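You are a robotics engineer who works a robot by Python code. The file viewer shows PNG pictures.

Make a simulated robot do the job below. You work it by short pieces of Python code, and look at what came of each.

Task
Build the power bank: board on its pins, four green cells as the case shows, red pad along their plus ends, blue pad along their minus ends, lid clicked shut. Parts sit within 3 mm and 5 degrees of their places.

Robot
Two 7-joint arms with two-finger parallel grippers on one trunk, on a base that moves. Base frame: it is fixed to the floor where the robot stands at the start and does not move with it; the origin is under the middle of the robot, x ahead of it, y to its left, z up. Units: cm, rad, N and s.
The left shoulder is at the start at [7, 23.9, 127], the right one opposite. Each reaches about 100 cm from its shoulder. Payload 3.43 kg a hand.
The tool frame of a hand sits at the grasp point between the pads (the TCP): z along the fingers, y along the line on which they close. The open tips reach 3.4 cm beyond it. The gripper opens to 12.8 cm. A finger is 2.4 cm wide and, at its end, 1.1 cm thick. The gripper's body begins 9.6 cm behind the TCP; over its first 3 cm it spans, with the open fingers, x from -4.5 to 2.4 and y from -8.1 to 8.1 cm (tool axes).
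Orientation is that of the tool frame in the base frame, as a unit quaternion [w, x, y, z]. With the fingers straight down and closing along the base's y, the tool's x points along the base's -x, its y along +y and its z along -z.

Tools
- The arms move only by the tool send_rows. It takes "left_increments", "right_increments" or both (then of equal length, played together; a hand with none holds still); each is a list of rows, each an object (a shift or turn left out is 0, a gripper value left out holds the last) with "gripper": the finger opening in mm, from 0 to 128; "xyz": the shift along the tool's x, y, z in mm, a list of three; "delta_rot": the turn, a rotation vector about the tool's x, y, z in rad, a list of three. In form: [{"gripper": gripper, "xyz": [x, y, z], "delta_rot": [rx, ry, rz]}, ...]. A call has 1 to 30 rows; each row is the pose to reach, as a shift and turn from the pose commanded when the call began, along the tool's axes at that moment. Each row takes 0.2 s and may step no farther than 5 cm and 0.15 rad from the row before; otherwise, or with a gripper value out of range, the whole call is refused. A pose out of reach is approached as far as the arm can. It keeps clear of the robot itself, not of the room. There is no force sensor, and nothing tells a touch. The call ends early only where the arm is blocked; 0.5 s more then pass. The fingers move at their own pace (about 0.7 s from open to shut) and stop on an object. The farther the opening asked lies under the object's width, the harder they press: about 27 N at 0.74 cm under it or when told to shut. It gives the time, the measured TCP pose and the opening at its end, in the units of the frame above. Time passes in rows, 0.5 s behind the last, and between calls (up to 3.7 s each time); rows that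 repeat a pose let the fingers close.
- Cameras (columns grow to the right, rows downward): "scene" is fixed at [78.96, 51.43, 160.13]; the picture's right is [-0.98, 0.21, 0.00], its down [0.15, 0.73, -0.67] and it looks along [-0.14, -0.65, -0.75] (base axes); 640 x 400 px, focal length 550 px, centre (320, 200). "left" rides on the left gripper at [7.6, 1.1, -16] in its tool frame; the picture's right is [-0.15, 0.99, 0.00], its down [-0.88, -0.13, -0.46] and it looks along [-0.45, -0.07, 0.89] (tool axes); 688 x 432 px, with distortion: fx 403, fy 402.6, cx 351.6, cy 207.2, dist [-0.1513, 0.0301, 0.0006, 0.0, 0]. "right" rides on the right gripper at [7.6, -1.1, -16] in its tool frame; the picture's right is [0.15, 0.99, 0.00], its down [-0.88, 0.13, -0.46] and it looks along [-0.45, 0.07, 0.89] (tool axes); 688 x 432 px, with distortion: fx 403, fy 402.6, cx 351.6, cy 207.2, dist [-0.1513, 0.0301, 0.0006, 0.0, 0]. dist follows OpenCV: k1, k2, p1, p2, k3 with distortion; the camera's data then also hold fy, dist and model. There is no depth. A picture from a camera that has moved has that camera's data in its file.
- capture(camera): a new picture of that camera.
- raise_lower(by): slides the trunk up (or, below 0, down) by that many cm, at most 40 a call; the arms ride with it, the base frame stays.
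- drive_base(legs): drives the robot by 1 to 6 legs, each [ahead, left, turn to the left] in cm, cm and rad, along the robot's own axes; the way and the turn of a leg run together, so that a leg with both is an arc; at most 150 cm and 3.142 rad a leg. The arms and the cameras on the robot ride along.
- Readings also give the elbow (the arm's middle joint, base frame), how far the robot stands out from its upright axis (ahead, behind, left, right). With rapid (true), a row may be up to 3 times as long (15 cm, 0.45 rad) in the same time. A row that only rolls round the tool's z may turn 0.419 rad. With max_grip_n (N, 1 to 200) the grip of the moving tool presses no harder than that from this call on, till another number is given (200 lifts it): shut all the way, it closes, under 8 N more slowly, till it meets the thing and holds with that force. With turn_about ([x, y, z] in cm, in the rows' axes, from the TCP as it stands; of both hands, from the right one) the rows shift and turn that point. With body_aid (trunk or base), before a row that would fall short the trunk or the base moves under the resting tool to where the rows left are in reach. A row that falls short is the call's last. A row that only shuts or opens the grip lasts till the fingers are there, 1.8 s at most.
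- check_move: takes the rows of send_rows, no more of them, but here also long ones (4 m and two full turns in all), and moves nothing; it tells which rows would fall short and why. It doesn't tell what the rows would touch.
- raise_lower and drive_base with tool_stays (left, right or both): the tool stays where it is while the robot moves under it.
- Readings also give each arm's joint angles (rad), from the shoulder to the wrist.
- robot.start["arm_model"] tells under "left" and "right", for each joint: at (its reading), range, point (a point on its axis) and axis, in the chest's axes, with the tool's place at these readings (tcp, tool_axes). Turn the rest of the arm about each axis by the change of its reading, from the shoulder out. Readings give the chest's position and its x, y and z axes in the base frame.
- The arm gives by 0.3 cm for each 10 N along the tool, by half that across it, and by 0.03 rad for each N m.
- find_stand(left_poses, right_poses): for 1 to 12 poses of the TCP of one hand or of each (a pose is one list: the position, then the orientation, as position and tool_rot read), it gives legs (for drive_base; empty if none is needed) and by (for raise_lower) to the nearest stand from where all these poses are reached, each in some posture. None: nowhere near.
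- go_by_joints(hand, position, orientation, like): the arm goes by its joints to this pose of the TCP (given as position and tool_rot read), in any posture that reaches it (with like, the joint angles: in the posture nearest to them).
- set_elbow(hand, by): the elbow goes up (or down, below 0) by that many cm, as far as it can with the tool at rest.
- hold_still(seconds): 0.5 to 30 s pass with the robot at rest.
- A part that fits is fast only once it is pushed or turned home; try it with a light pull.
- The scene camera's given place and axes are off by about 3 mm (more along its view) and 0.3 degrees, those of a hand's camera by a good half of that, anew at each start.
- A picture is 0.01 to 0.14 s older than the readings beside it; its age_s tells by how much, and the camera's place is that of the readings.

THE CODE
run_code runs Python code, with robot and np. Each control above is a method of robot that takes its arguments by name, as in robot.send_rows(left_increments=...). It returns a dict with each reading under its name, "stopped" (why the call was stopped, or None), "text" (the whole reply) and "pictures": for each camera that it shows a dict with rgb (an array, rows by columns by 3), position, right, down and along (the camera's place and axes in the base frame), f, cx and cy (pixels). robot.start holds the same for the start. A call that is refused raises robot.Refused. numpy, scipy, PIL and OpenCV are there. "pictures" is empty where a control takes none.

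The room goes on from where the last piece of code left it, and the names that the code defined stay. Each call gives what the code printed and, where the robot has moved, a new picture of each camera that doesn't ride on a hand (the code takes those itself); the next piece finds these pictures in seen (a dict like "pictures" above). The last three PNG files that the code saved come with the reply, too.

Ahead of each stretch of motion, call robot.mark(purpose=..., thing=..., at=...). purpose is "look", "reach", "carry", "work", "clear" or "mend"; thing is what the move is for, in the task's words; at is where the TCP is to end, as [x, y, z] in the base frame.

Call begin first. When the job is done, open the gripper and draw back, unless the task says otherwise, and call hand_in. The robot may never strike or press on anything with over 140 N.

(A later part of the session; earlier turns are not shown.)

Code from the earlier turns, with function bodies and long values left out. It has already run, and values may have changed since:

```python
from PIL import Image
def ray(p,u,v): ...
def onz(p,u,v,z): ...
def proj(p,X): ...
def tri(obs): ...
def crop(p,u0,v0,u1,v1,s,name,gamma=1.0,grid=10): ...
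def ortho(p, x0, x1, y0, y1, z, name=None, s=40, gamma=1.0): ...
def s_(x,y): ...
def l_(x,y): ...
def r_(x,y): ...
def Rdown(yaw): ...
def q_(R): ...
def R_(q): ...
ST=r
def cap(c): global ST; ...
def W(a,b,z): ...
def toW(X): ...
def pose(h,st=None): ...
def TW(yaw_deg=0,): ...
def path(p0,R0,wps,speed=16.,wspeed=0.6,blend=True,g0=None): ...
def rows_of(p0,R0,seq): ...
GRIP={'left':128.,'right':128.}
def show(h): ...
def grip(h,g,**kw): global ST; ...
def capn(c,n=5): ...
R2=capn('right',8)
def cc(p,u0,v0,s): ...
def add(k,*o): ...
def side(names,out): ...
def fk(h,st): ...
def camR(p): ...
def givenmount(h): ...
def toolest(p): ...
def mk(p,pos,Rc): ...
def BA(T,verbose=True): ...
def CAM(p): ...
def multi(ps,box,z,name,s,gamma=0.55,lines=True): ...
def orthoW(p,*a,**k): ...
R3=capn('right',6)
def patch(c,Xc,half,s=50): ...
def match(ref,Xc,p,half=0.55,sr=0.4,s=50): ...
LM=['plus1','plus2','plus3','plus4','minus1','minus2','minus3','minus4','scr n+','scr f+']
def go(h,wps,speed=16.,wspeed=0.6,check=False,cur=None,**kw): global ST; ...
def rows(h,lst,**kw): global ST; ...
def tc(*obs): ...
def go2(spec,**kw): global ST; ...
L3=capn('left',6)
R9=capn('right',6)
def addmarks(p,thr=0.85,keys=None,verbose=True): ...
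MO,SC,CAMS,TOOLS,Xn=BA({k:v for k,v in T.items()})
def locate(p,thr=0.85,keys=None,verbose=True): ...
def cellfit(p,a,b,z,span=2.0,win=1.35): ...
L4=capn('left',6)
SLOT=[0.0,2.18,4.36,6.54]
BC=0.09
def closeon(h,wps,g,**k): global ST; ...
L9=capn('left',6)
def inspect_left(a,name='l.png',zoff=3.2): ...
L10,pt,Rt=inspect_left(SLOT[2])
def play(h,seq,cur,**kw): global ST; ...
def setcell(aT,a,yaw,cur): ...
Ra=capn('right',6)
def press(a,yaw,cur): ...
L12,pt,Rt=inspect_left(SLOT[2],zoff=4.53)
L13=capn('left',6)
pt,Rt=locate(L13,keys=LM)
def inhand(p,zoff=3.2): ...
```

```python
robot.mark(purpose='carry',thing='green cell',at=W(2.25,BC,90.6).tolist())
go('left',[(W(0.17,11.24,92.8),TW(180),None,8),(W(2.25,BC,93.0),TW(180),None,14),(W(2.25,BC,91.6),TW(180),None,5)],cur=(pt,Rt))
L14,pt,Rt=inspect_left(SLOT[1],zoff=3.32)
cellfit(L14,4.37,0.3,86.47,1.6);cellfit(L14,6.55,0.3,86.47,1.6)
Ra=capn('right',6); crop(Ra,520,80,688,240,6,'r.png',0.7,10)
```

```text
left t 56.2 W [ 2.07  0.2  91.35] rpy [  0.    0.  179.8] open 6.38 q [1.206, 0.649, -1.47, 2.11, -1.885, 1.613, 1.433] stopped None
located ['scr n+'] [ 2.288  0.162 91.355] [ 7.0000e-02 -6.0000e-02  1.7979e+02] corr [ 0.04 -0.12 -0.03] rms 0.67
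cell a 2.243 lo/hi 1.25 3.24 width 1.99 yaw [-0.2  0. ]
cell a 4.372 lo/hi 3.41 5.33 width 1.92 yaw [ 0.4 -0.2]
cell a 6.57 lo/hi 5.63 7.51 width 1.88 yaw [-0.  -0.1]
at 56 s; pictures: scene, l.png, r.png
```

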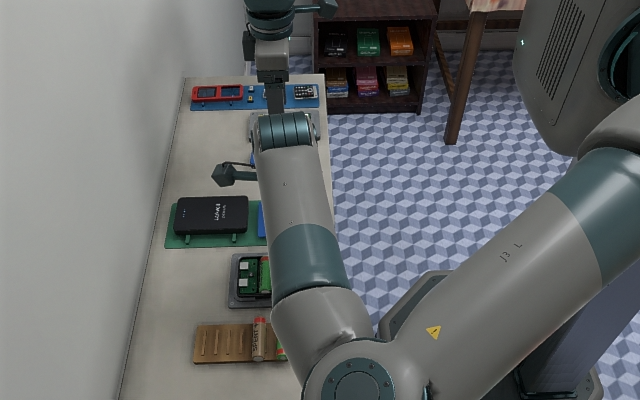

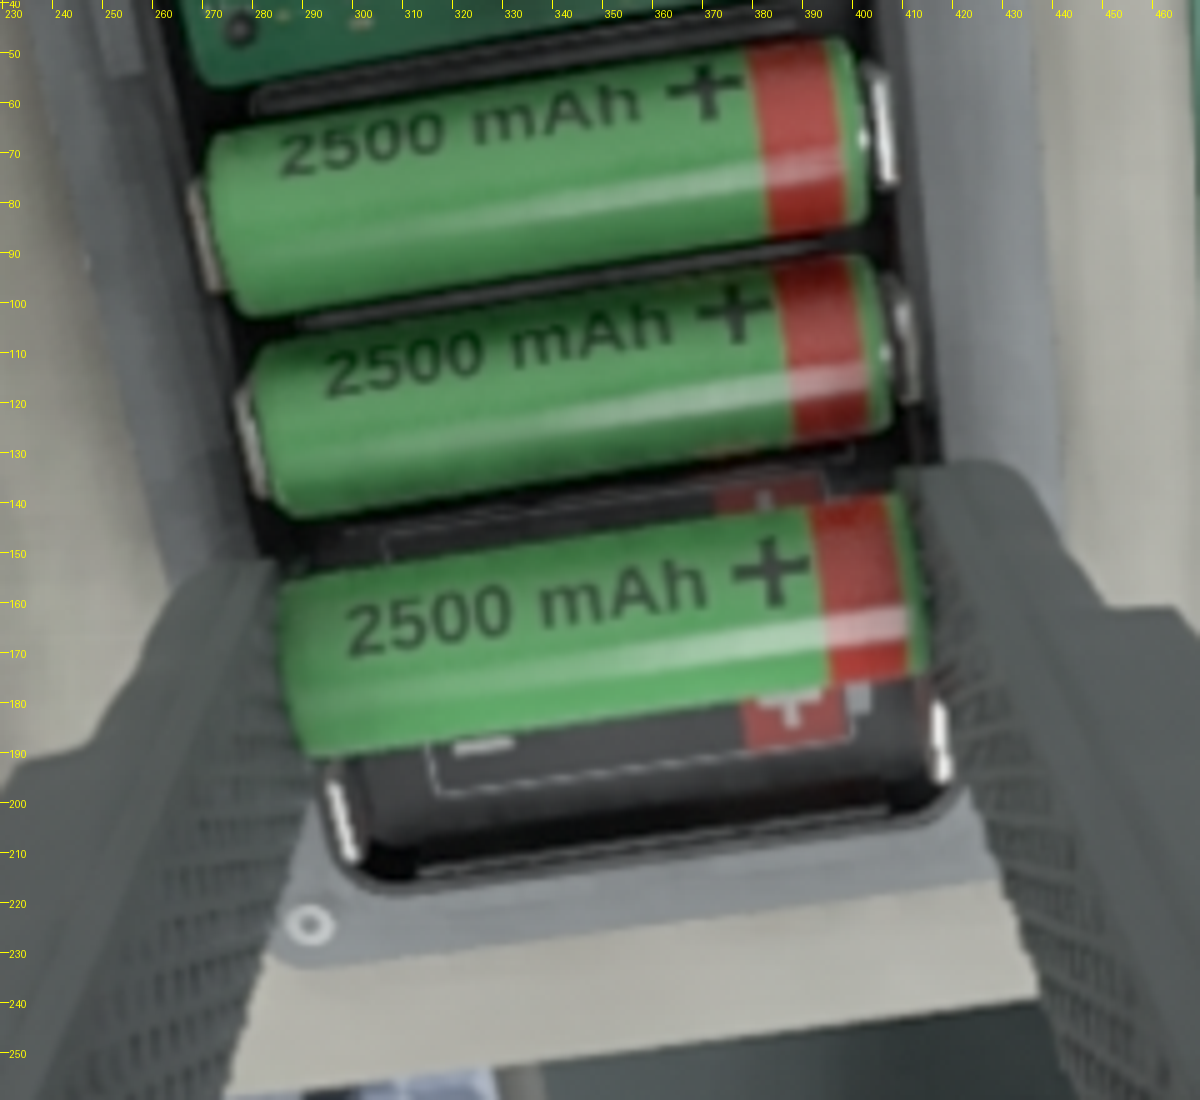

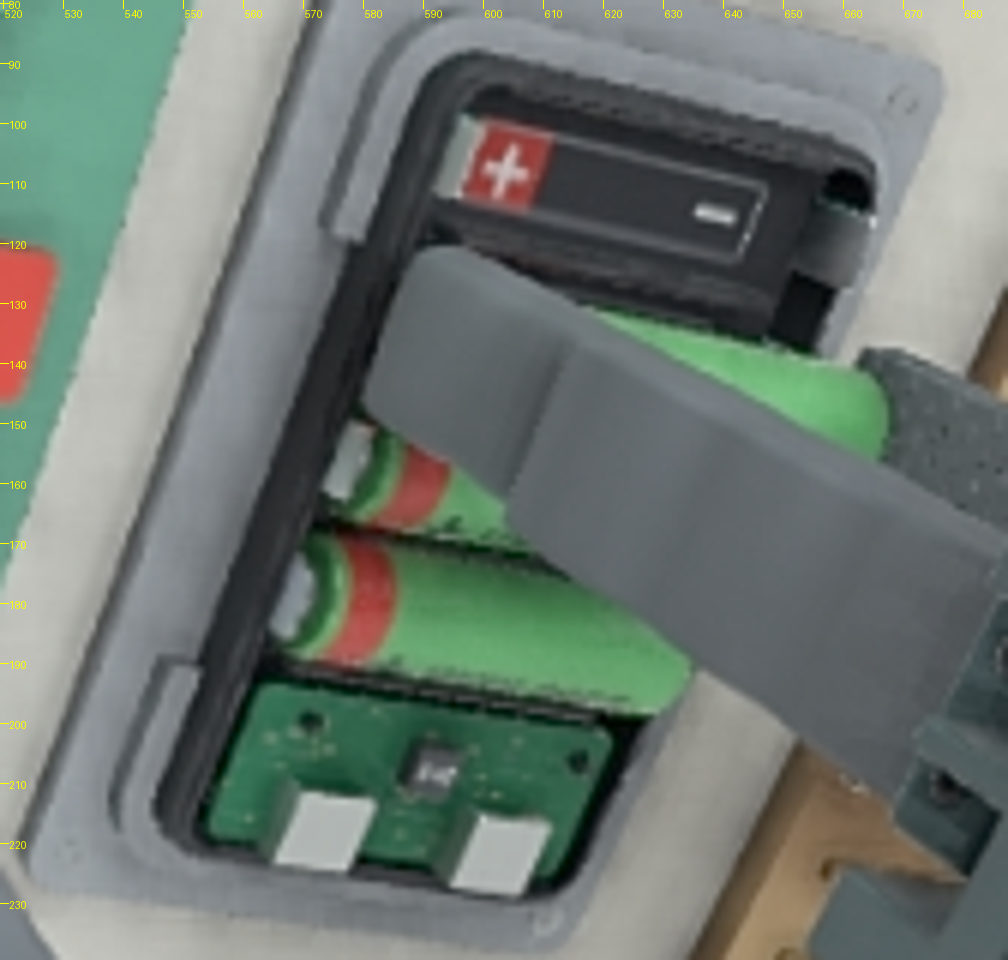

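```python
setcell(2.24,2.19,180,(W(2.288,0.12,91.42),Rt))
L15,pt,Rt=inspect_left(SLOT[1],zoff=5.3)
Ra=capn('right',6); crop(Ra,520,80,688,240,6,'r.png',0.7,10)
```

```text
left t 57.4 W [ 1.97  0.15 90.49] rpy [ 9.0000e-02  3.5000e-01 -1.7974e+02] open 6.41 q [1.19, 0.649, -1.477, 2.112, -1.911, 1.604, 1.445] stopped None
left t 59.9 W [2.01e+00 6.00e-02 9.26e+01] rpy [-1.0000e-02  1.1000e-01 -1.7986e+02] open 7.04 q [1.22, 0.651, -1.452, 2.128, -1.864, 1.632, 1.452] stopped None
located ['plus1', 'minus1', 'scr n+'] [2.1770e+00 7.8000e-02 9.2699e+01] [ 5.000e-02  9.000e-02 -1.798e+02] corr [ 0.01 -0.16  0.07] rms 0.85
cell a 2.21 lo/hi 1.23 3.19 width 1.97 yaw [-0.5 -0.9]
at 64 s; pictures: scene, l.png, r.png
```

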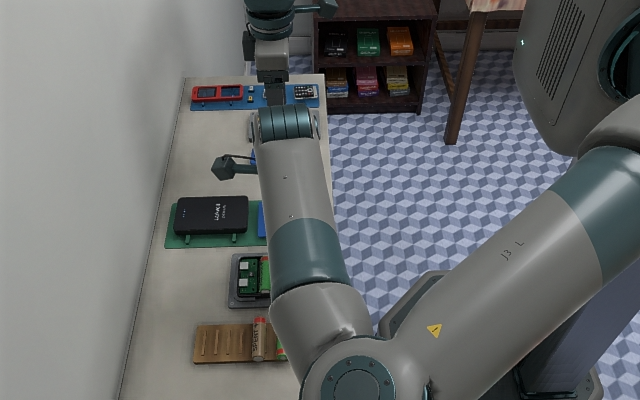

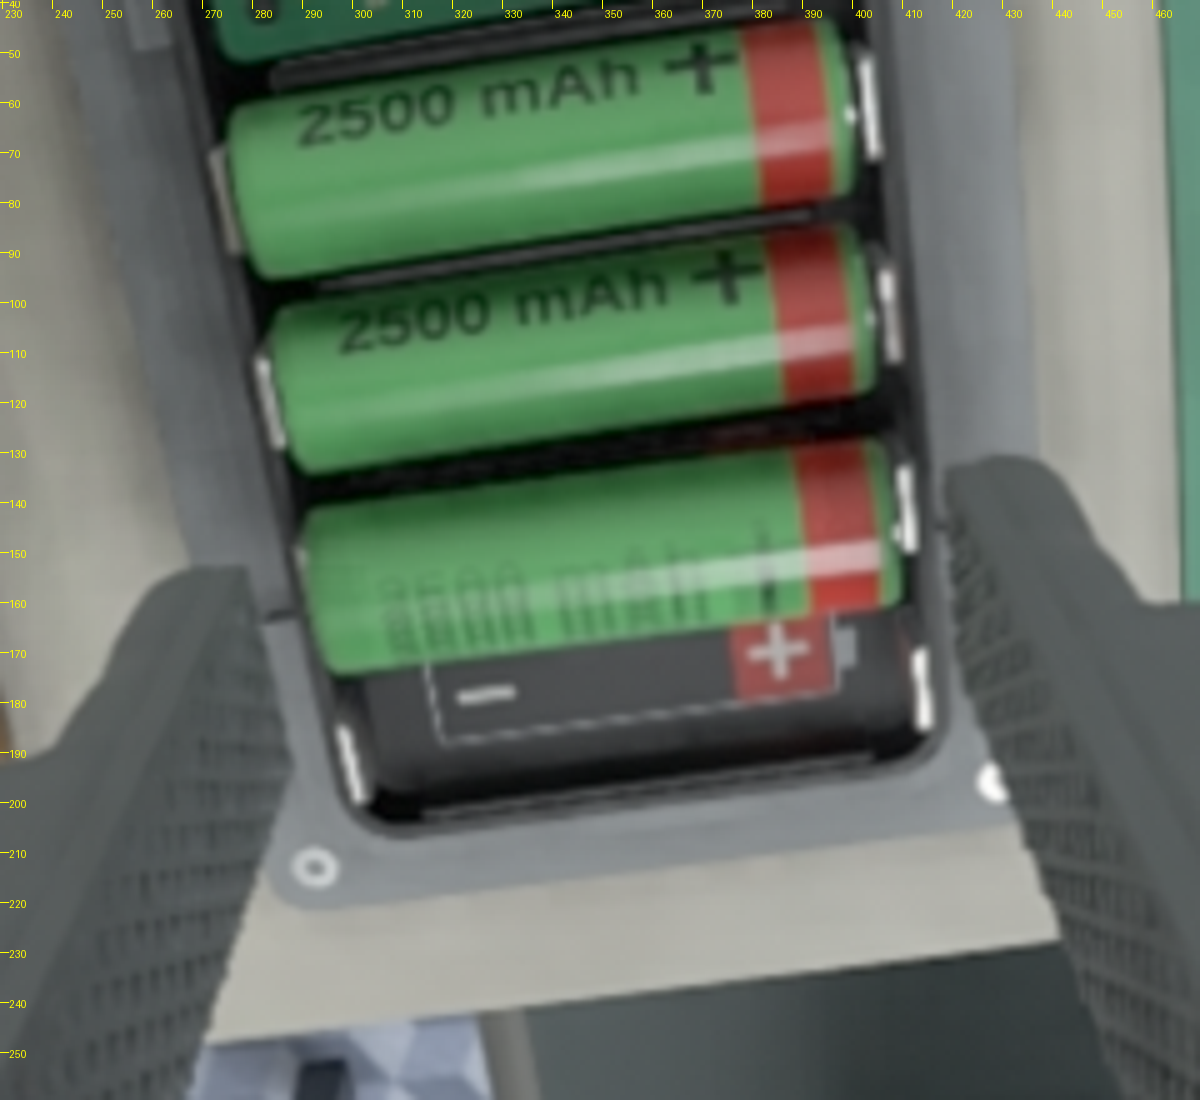

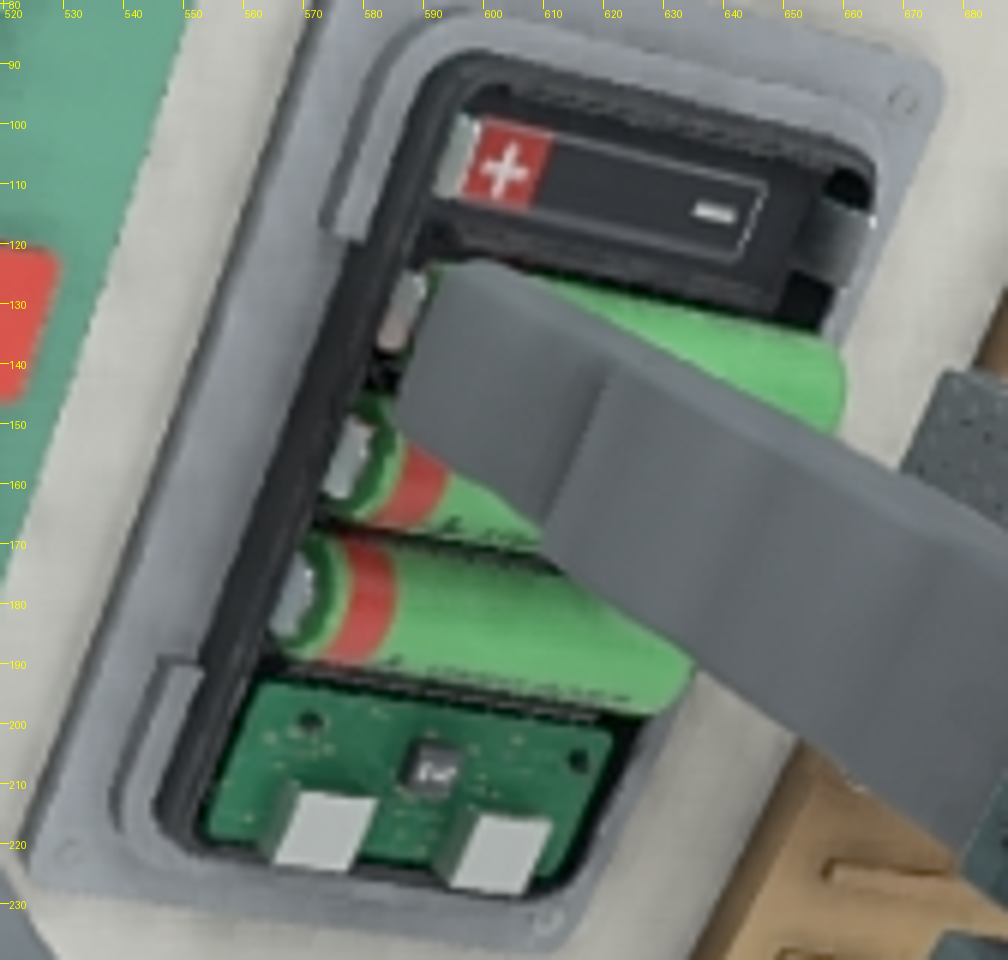

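```python
press(2.2,180,(pt,Rt))
L16,pt,Rt=inspect_left(SLOT[1],zoff=4.53)
Ra=capn('right',4); crop(Ra,520,80,688,240,6,'r.png',0.7,10)
```

```text
left t 66.3 W [ 2.05  0.12 90.96] rpy [-1.2000e-01  1.0000e-01 -1.7986e+02] open 3.29 q [1.19, 0.651, -1.466, 2.108, -1.899, 1.613, 1.436] stopped None
located ['minus1'] [ 2.053  0.218 91.014] [-6.0000e-02  1.1000e-01 -1.7984e+02] corr [-0.12 -0.03  0.02] rms 0.64
cell a 2.147 lo/hi 1.16 3.14 width 1.98 yaw [0.3 0.8]
at 66 s; pictures: scene, l.png, r.png
```

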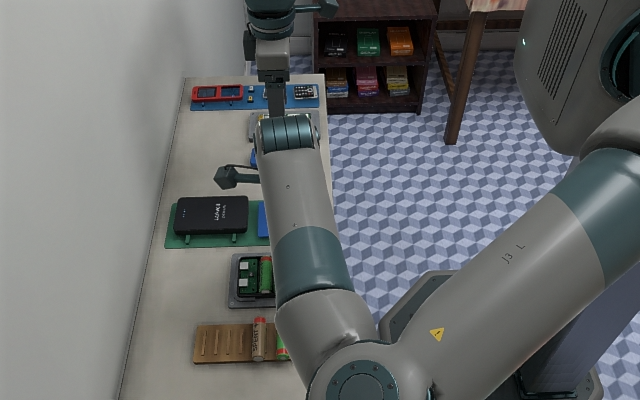

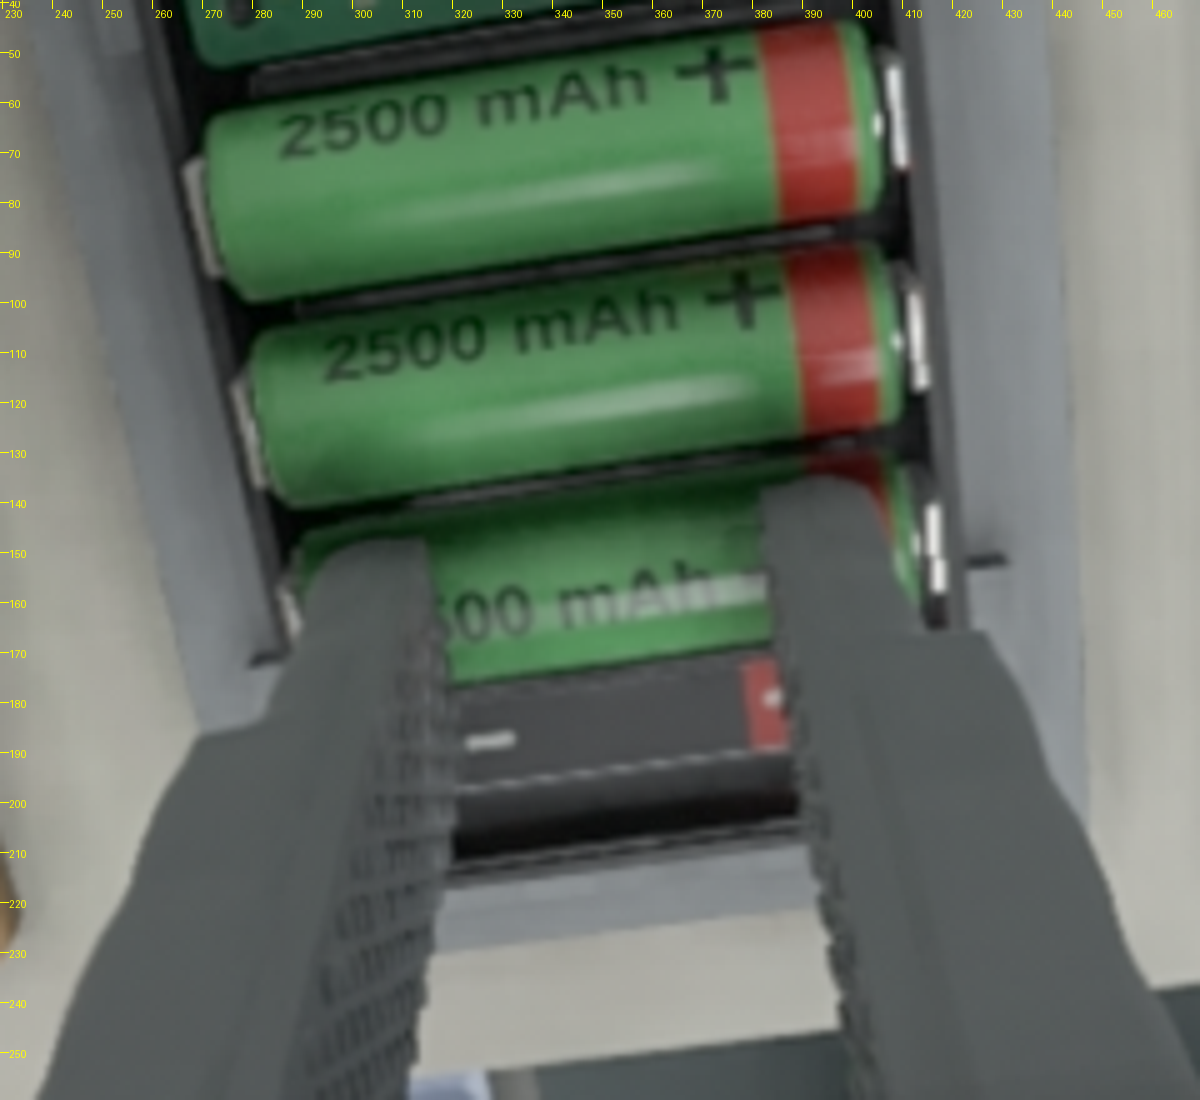

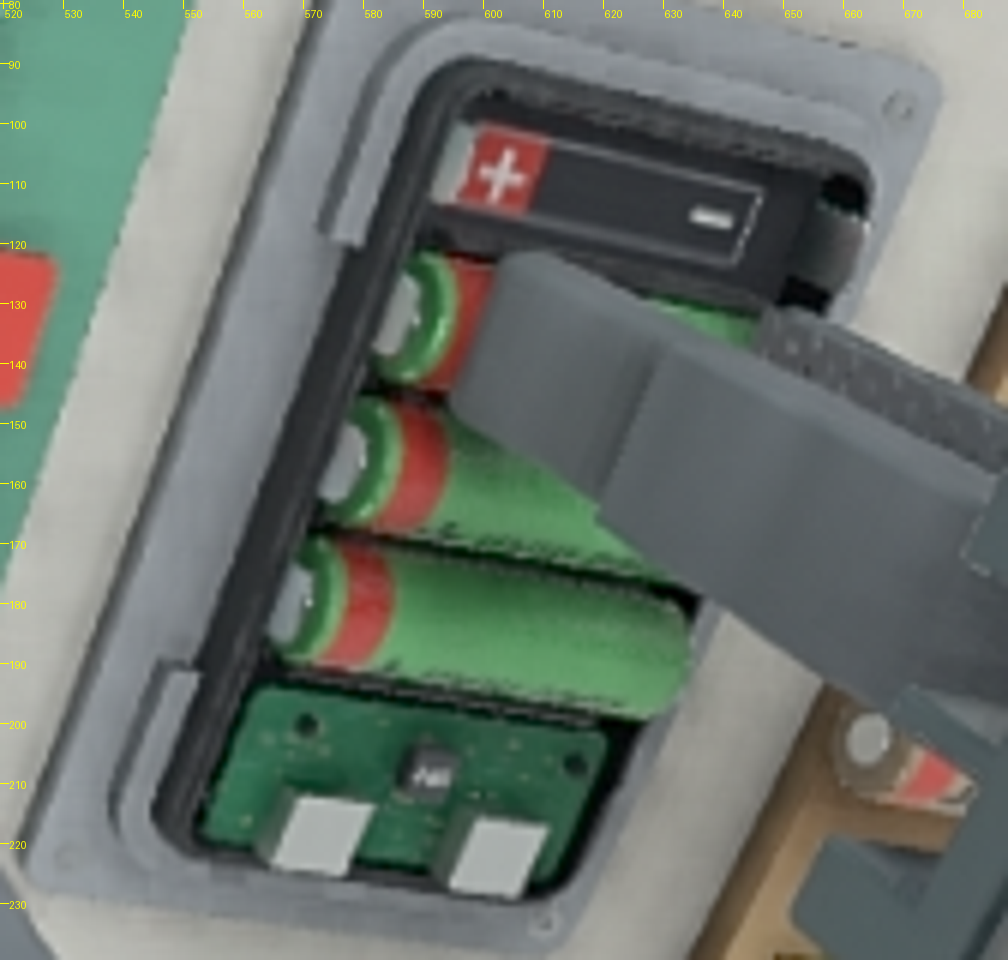

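```python
robot.mark(purpose='reach',thing='green cell',at=W(3.7,11.25,89.65).tolist())
closeon('left',[(W(2.2,BC,93.2),TW(180),44,8),(W(3.7,11.25,93.2),TW(180),82,14),(W(3.7,11.25,89.55),TW(180),82,6)],56,cur=(W(2.17,0.14,90.3),TW(180)))
L17=capn('left',6)
pt,Rt=locate(L17,keys=LM)
crop(L17,250,100,450,230,6,'l.png',0.8,10)
off=inhand(L17,pt[2]-86.48)
wps=[(W(3.7,11.2,93.0),TW(180),None,8),(W(1.8,5.6,93.4),TW(90)),(W(-off,BC,93.0),TW(0)),(W(-off,BC,91.6),TW(0),None,5)]
go('left',wps,wspeed=0.7,check=True)
```

```text
left t 69.9 W [ 3.39 11.23 89.51] rpy [-2.0000e-02  2.3000e-01 -1.7986e+02] open 6.39 q [1.176, 0.894, -1.47, 2.087, -1.895, 1.511, 1.19] stopped None
located ['plus1', 'minus1'] [ 3.631 11.224 89.612] [-1.0000e-02  1.8000e-01 -1.7985e+02] corr [ 0.02 -0.12  0.05] rms 0.65
cell a -0.045 lo/hi -1.01 0.91 width 1.92 yaw [-0.1 -0. ]
29 left hand would fall short: row 28, 29, 30 (row 28: joint 6, 7 at its end (1 is at the shoulder); short by 0.1 cm and 1.449 rad; another posture of the arm reaches the last pose; with body_aid the robot looks for a place from which the rows are in reach)
at 70 s; pictures: scene, l.png
```

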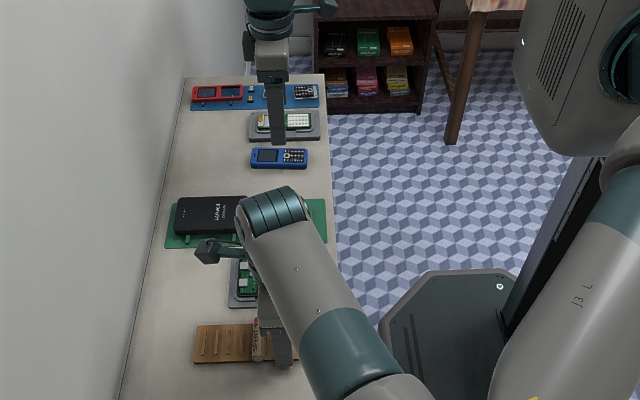

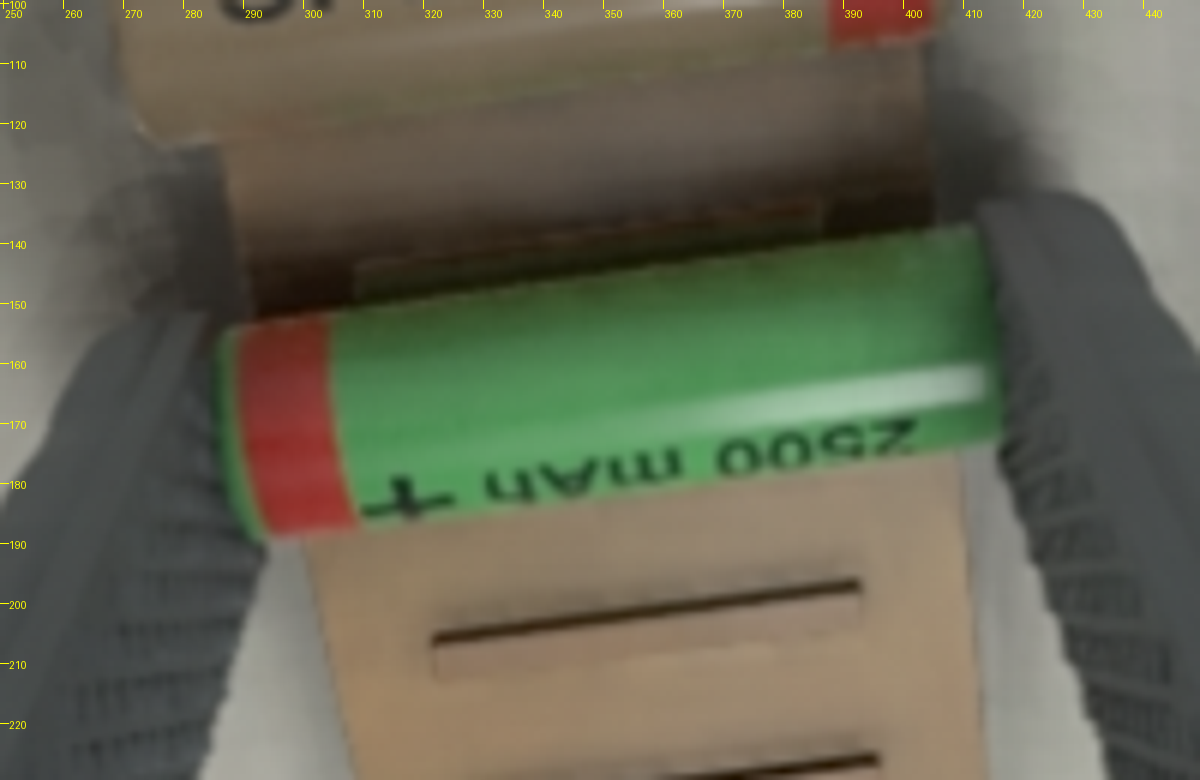

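```python
wps=[(W(3.65,11.2,93.0),TW(180),None,8),(W(1.8,5.6,93.4),TW(90)),(W(0.05,BC,93.0),TW(0.4)),(W(0.05,BC,91.6),TW(0.4),None,5)]
seq=path(pt,Rt,wps,16,0.7); rw=rows_of(pt,Rt,seq); print(len(rw),[round(r['delta_rot'][2],3) for r in rw[-6:]])
txt=robot.check_move(left_increments=rw)['text']; print(txt)
if 'every row is in reach' in txt:
    robot.mark(purpose='carry',thing='green cell',at=W(0.05,BC,90.6).tolist())
    go('left',wps,wspeed=0.7,cur=(pt,Rt))
    L18,pt,Rt=inspect_left(0,zoff=3.13)
    cellfit(L18,4.37,0.3,86.47,1.6);cellfit(L18,6.55,0.3,86.47,1.6)
    Ra=capn('right',6); crop(Ra,520,60,688,240,6,'r.png',0.7,10)
```

```text
28 [2.776, 2.915, 3.048, 3.123, 3.137, 3.137]
every row is in reach
left t 76.0 W [4.000e-02 1.300e-01 9.141e+01] rpy [0.33 0.14 0.5 ] open 6.39 q [1.382, 0.653, -1.709, 2.175, -1.841, 1.457, -1.587] stopped None
located ['scr n+'] [-0.103  0.136 91.444] [0.35 0.1  0.5 ] corr [-0.05  0.08 -0.  ] rms 0.49
cell a -0.134 lo/hi -1.17 0.9 width 2.07 yaw [  0.2 -10.3]
cell a 4.344 lo/hi 3.37 5.32 width 1.95 yaw [0.3 0.6]
cell a 6.593 lo/hi 5.61 7.58 width 1.97 yaw [0.4 0.3]
at 76 s; pictures: scene, l.png, r.png
```

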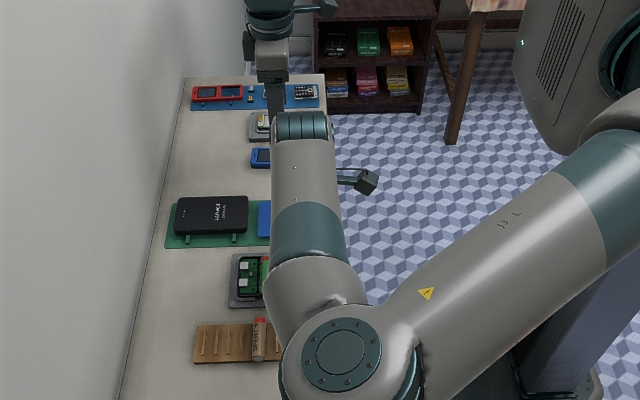

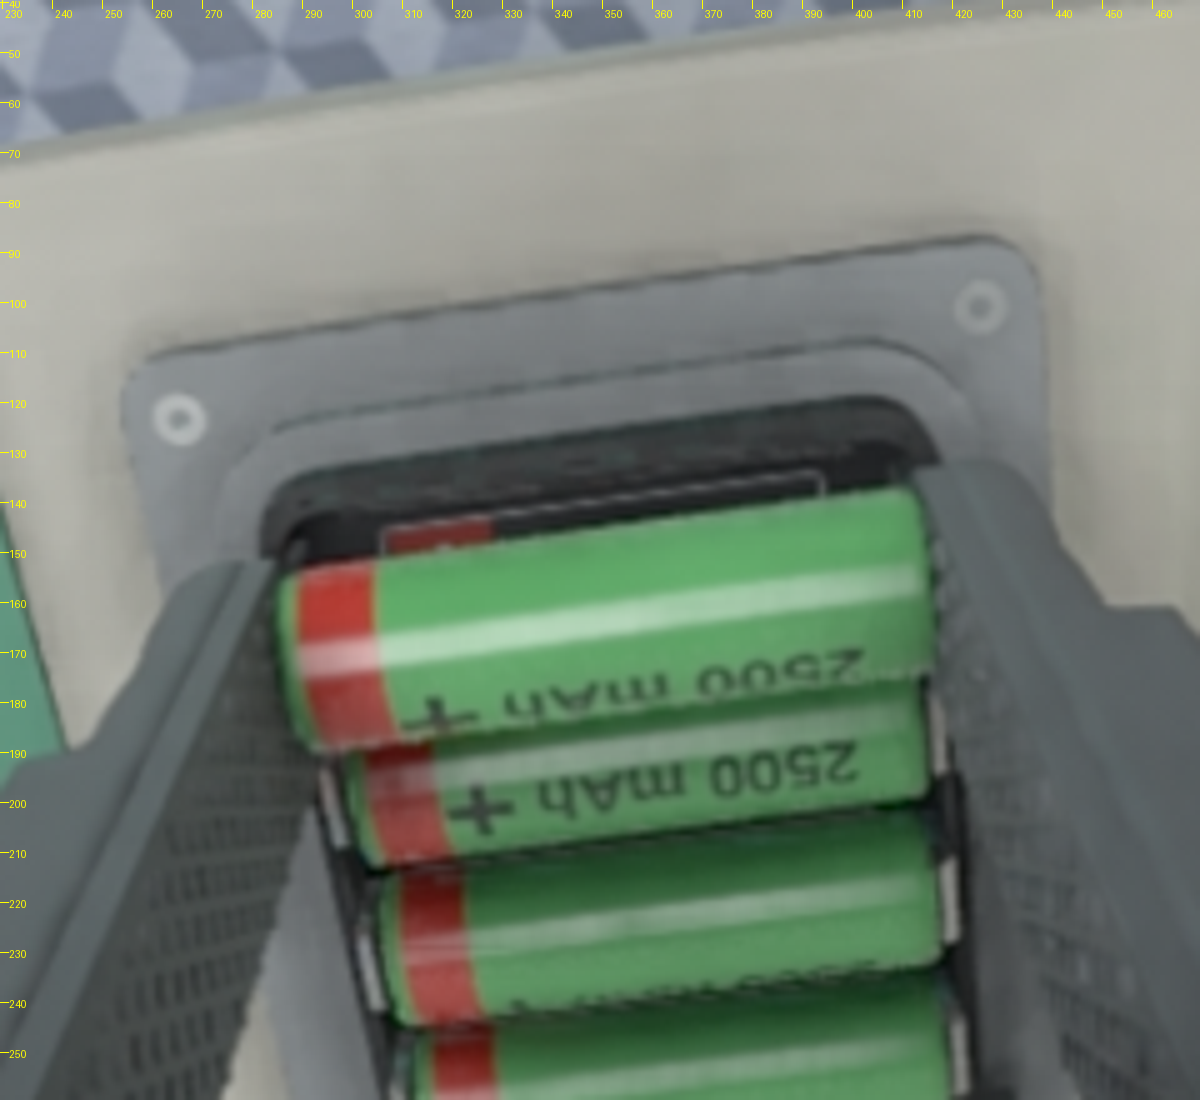

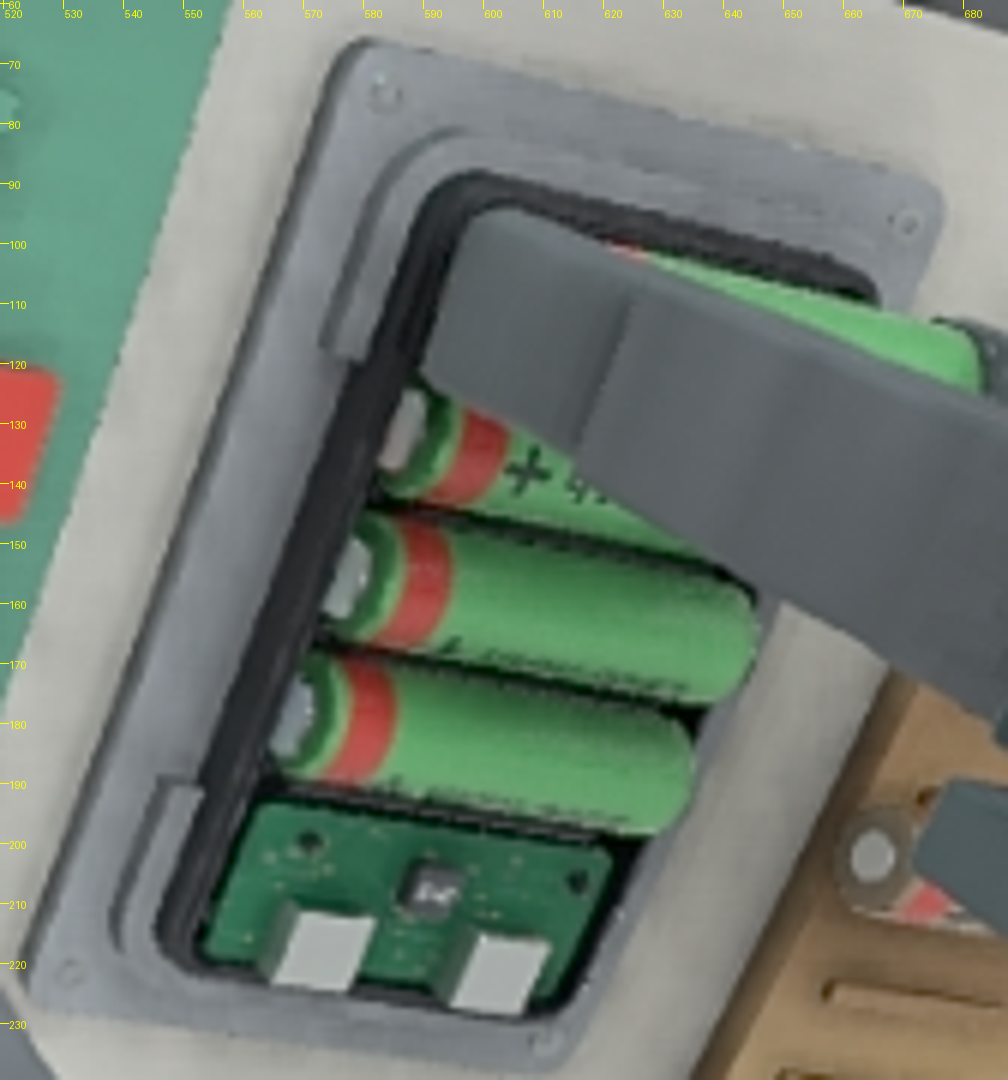

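```python
setcell(0.06,0.0,0,(W(-0.103,0.11,91.47),Rt))
L19,pt,Rt=inspect_left(0,zoff=5.3)
Ra=capn('right',4); crop(Ra,520,60,688,240,6,'r.png',0.7,10)
```

```text
left t 77.0 W [ 0.    0.16 90.65] rpy [-0.02  0.23 -0.08] open 6.39 q [1.367, 0.653, -1.714, 2.162, -1.857, 1.443, -1.604] stopped None
left t 79.5 W [4.000e-02 5.000e-02 9.244e+01] rpy [ 0.01 -0.11  0.03] open 6.96 q [1.396, 0.656, -1.693, 2.189, -1.824, 1.466, -1.588] stopped None
located ['scr n+'] [-1.1100e-01  6.0000e-02  9.2569e+01] [ 0.03 -0.14  0.01] corr [-0.    0.12  0.01] rms 0.61
cell a -0.23 lo/hi -1.07 0.61 width 1.68 yaw [-0.9  0. ]
at 80 s; pictures: scene, l.png, r.png
```

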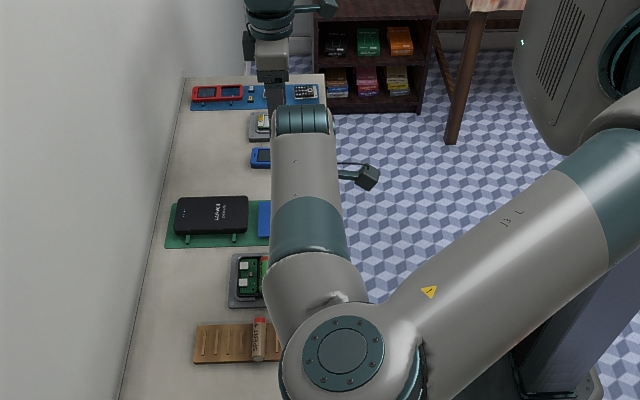

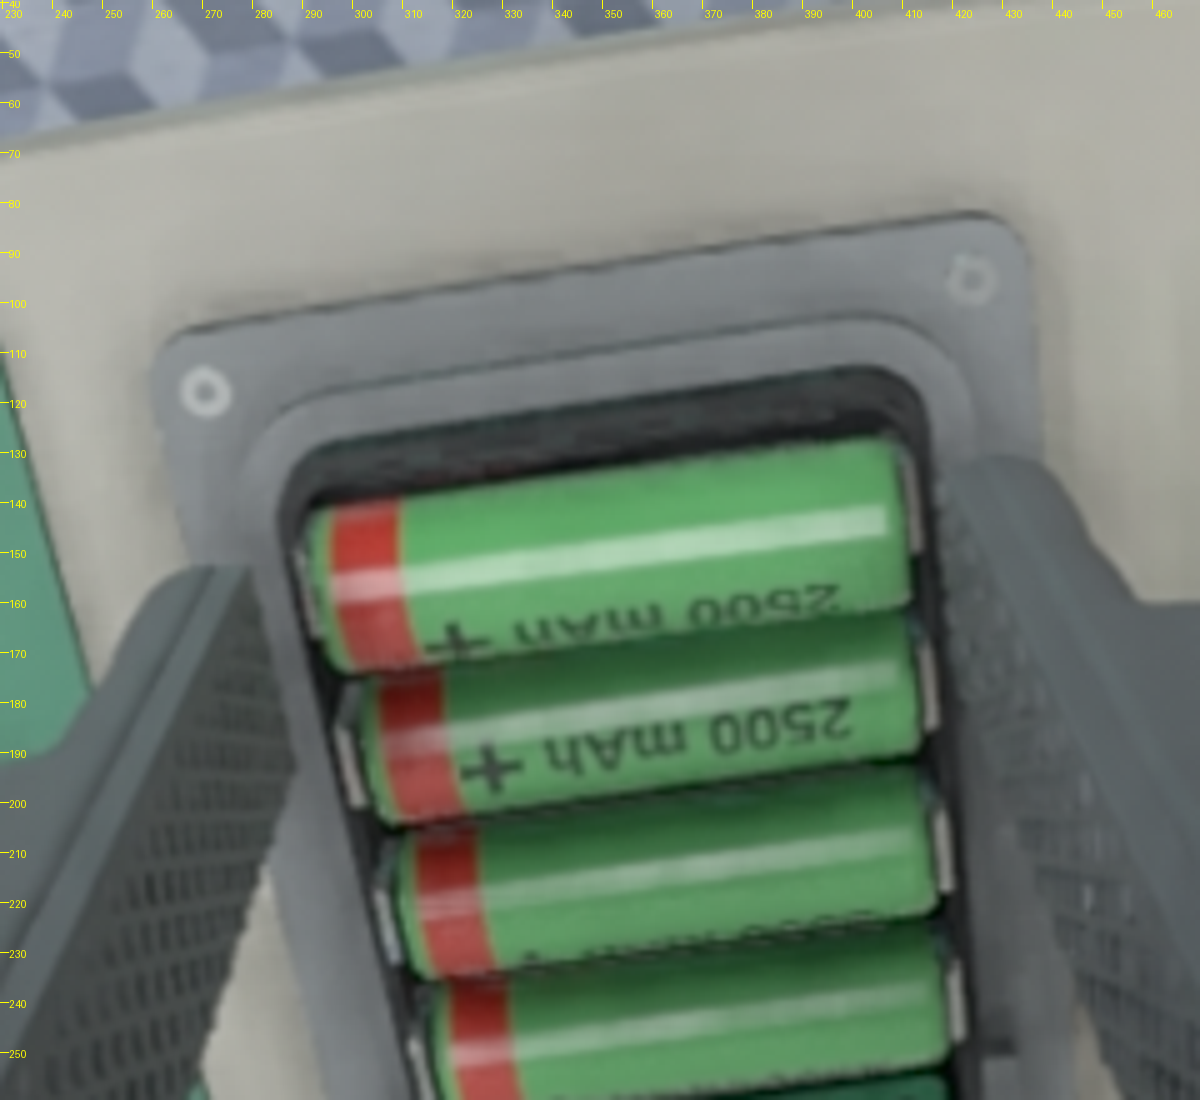

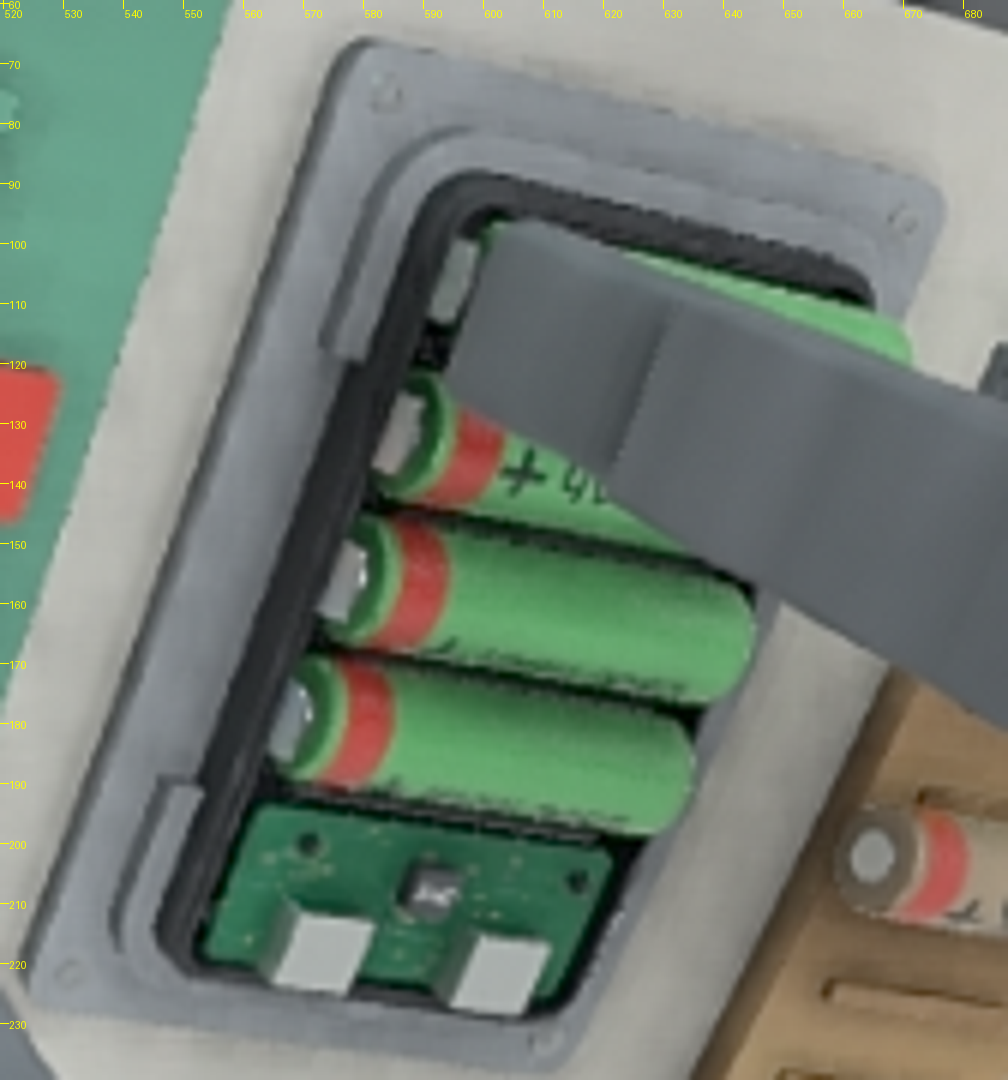

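```python
press(0.02,0,(pt,Rt))
L20,pt,Rt=inspect_left(0,zoff=4.53)
Ra=capn('right',4); crop(Ra,520,60,688,240,6,'r.png',0.7,10)
multi([L3,R9,R2,R3],(1.5,9.5,-17,-7),85.83,'s.png',38,0.8)
```

```text
left t 81.6 W [7.000e-02 2.000e-02 9.096e+01] rpy [-0.12  0.1  -0.2 ] open 3.2 q [1.368, 0.654, -1.705, 2.162, -1.852, 1.449, -1.613] stopped None
located ['scr n+'] [6.0000e-03 8.7000e-02 9.0976e+01] [-0.09  0.06 -0.25] corr [0.01 0.1  0.01] rms 0.52
cell a -0.052 lo/hi -1.03 0.93 width 1.95 yaw [-0.1  0.1]
at 82 s; pictures: scene, l.png, r.png, s.png
```

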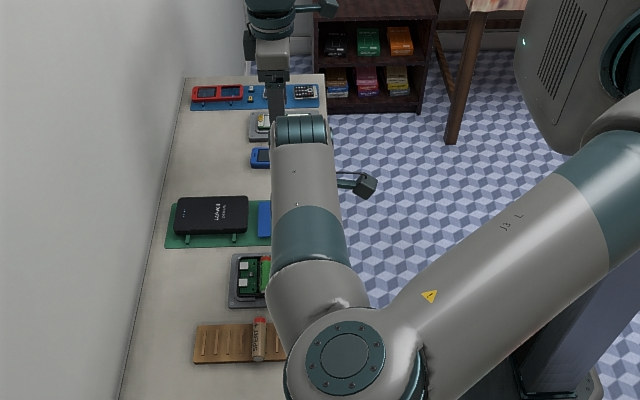

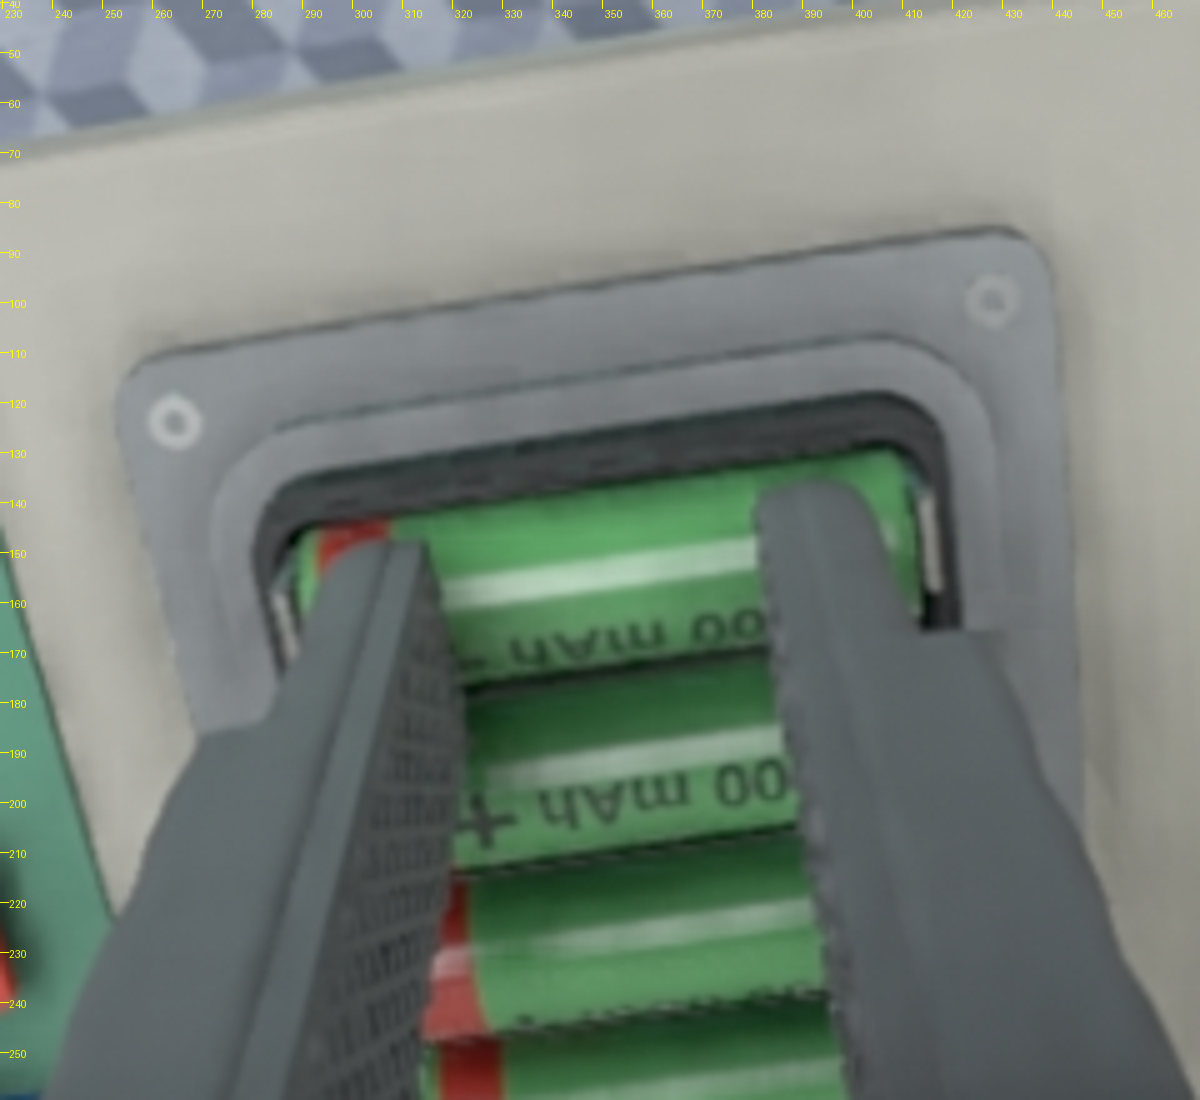

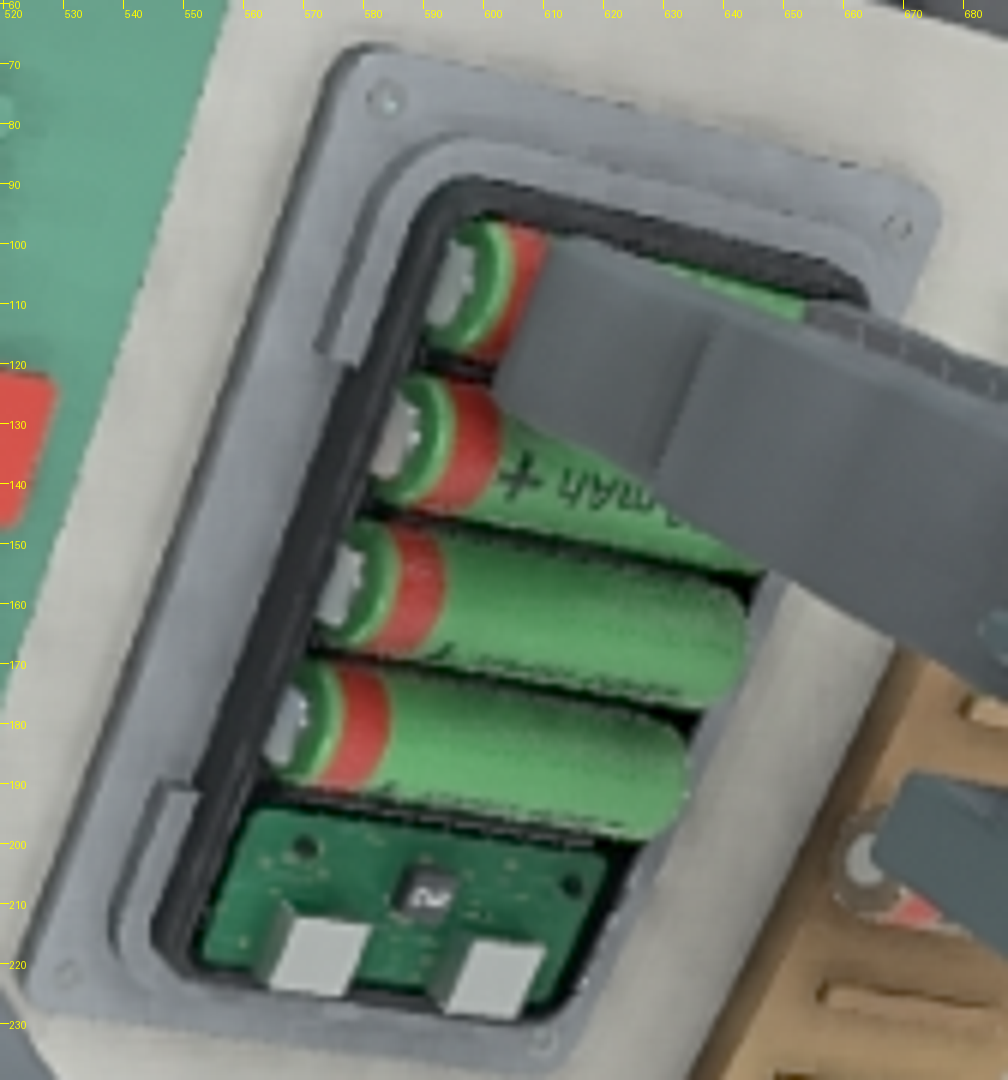

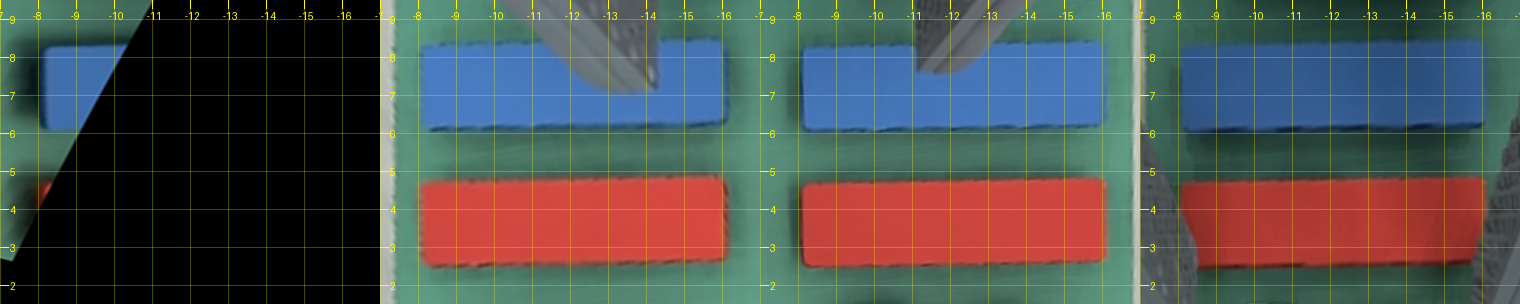

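```python
robot.mark(purpose='reach',thing='red pad',at=W(3.66,-12.1,89.05).tolist())
go2({'left':dict(wps=[(W(0,0.1,94),TW(0),32,8),(W(-3,25,106),TW(0),32)],speed=18,cur=(W(0.02,0.09,90.3),TW(0))),
     'right':dict(wps=[(W(3.66,-12.1,93.5),TW(1.25),96),(W(3.66,-12.1,91.2),TW(1.25),96,6)],speed=14,delay=4,cur=(W(4.04,-23.11,101.97),pose('right')[1]))})
R10=capn('right',6); L21=capn('left',6)
Image.fromarray(R10['rgb'].astype(np.uint8)).resize((1376,864),Image.BICUBIC).save('r.png')
Image.fromarray(L21['rgb'].astype(np.uint8)).resize((1376,864),Image.BICUBIC).save('l.png')
crop(L3,0,55,45,115,14,'s.png',0.8,5)
```

```text
left t 85.2 W [ -2.83  25.15 105.81] rpy [-0.25  0.21 -0.2 ] open 3.15 q [1.593, 1.312, -1.531, 2.255, -1.525, 1.613, -2.204] stopped None
right t 85.2 W [  3.7  -12.04  91.37] rpy [-0.12  0.11  1.18] open 9.57 q [1.354, 0.257, -1.649, 1.859, -1.812, 1.508, -1.541] stopped None
at 85 s; pictures: scene, r.png, l.png, s.png
```

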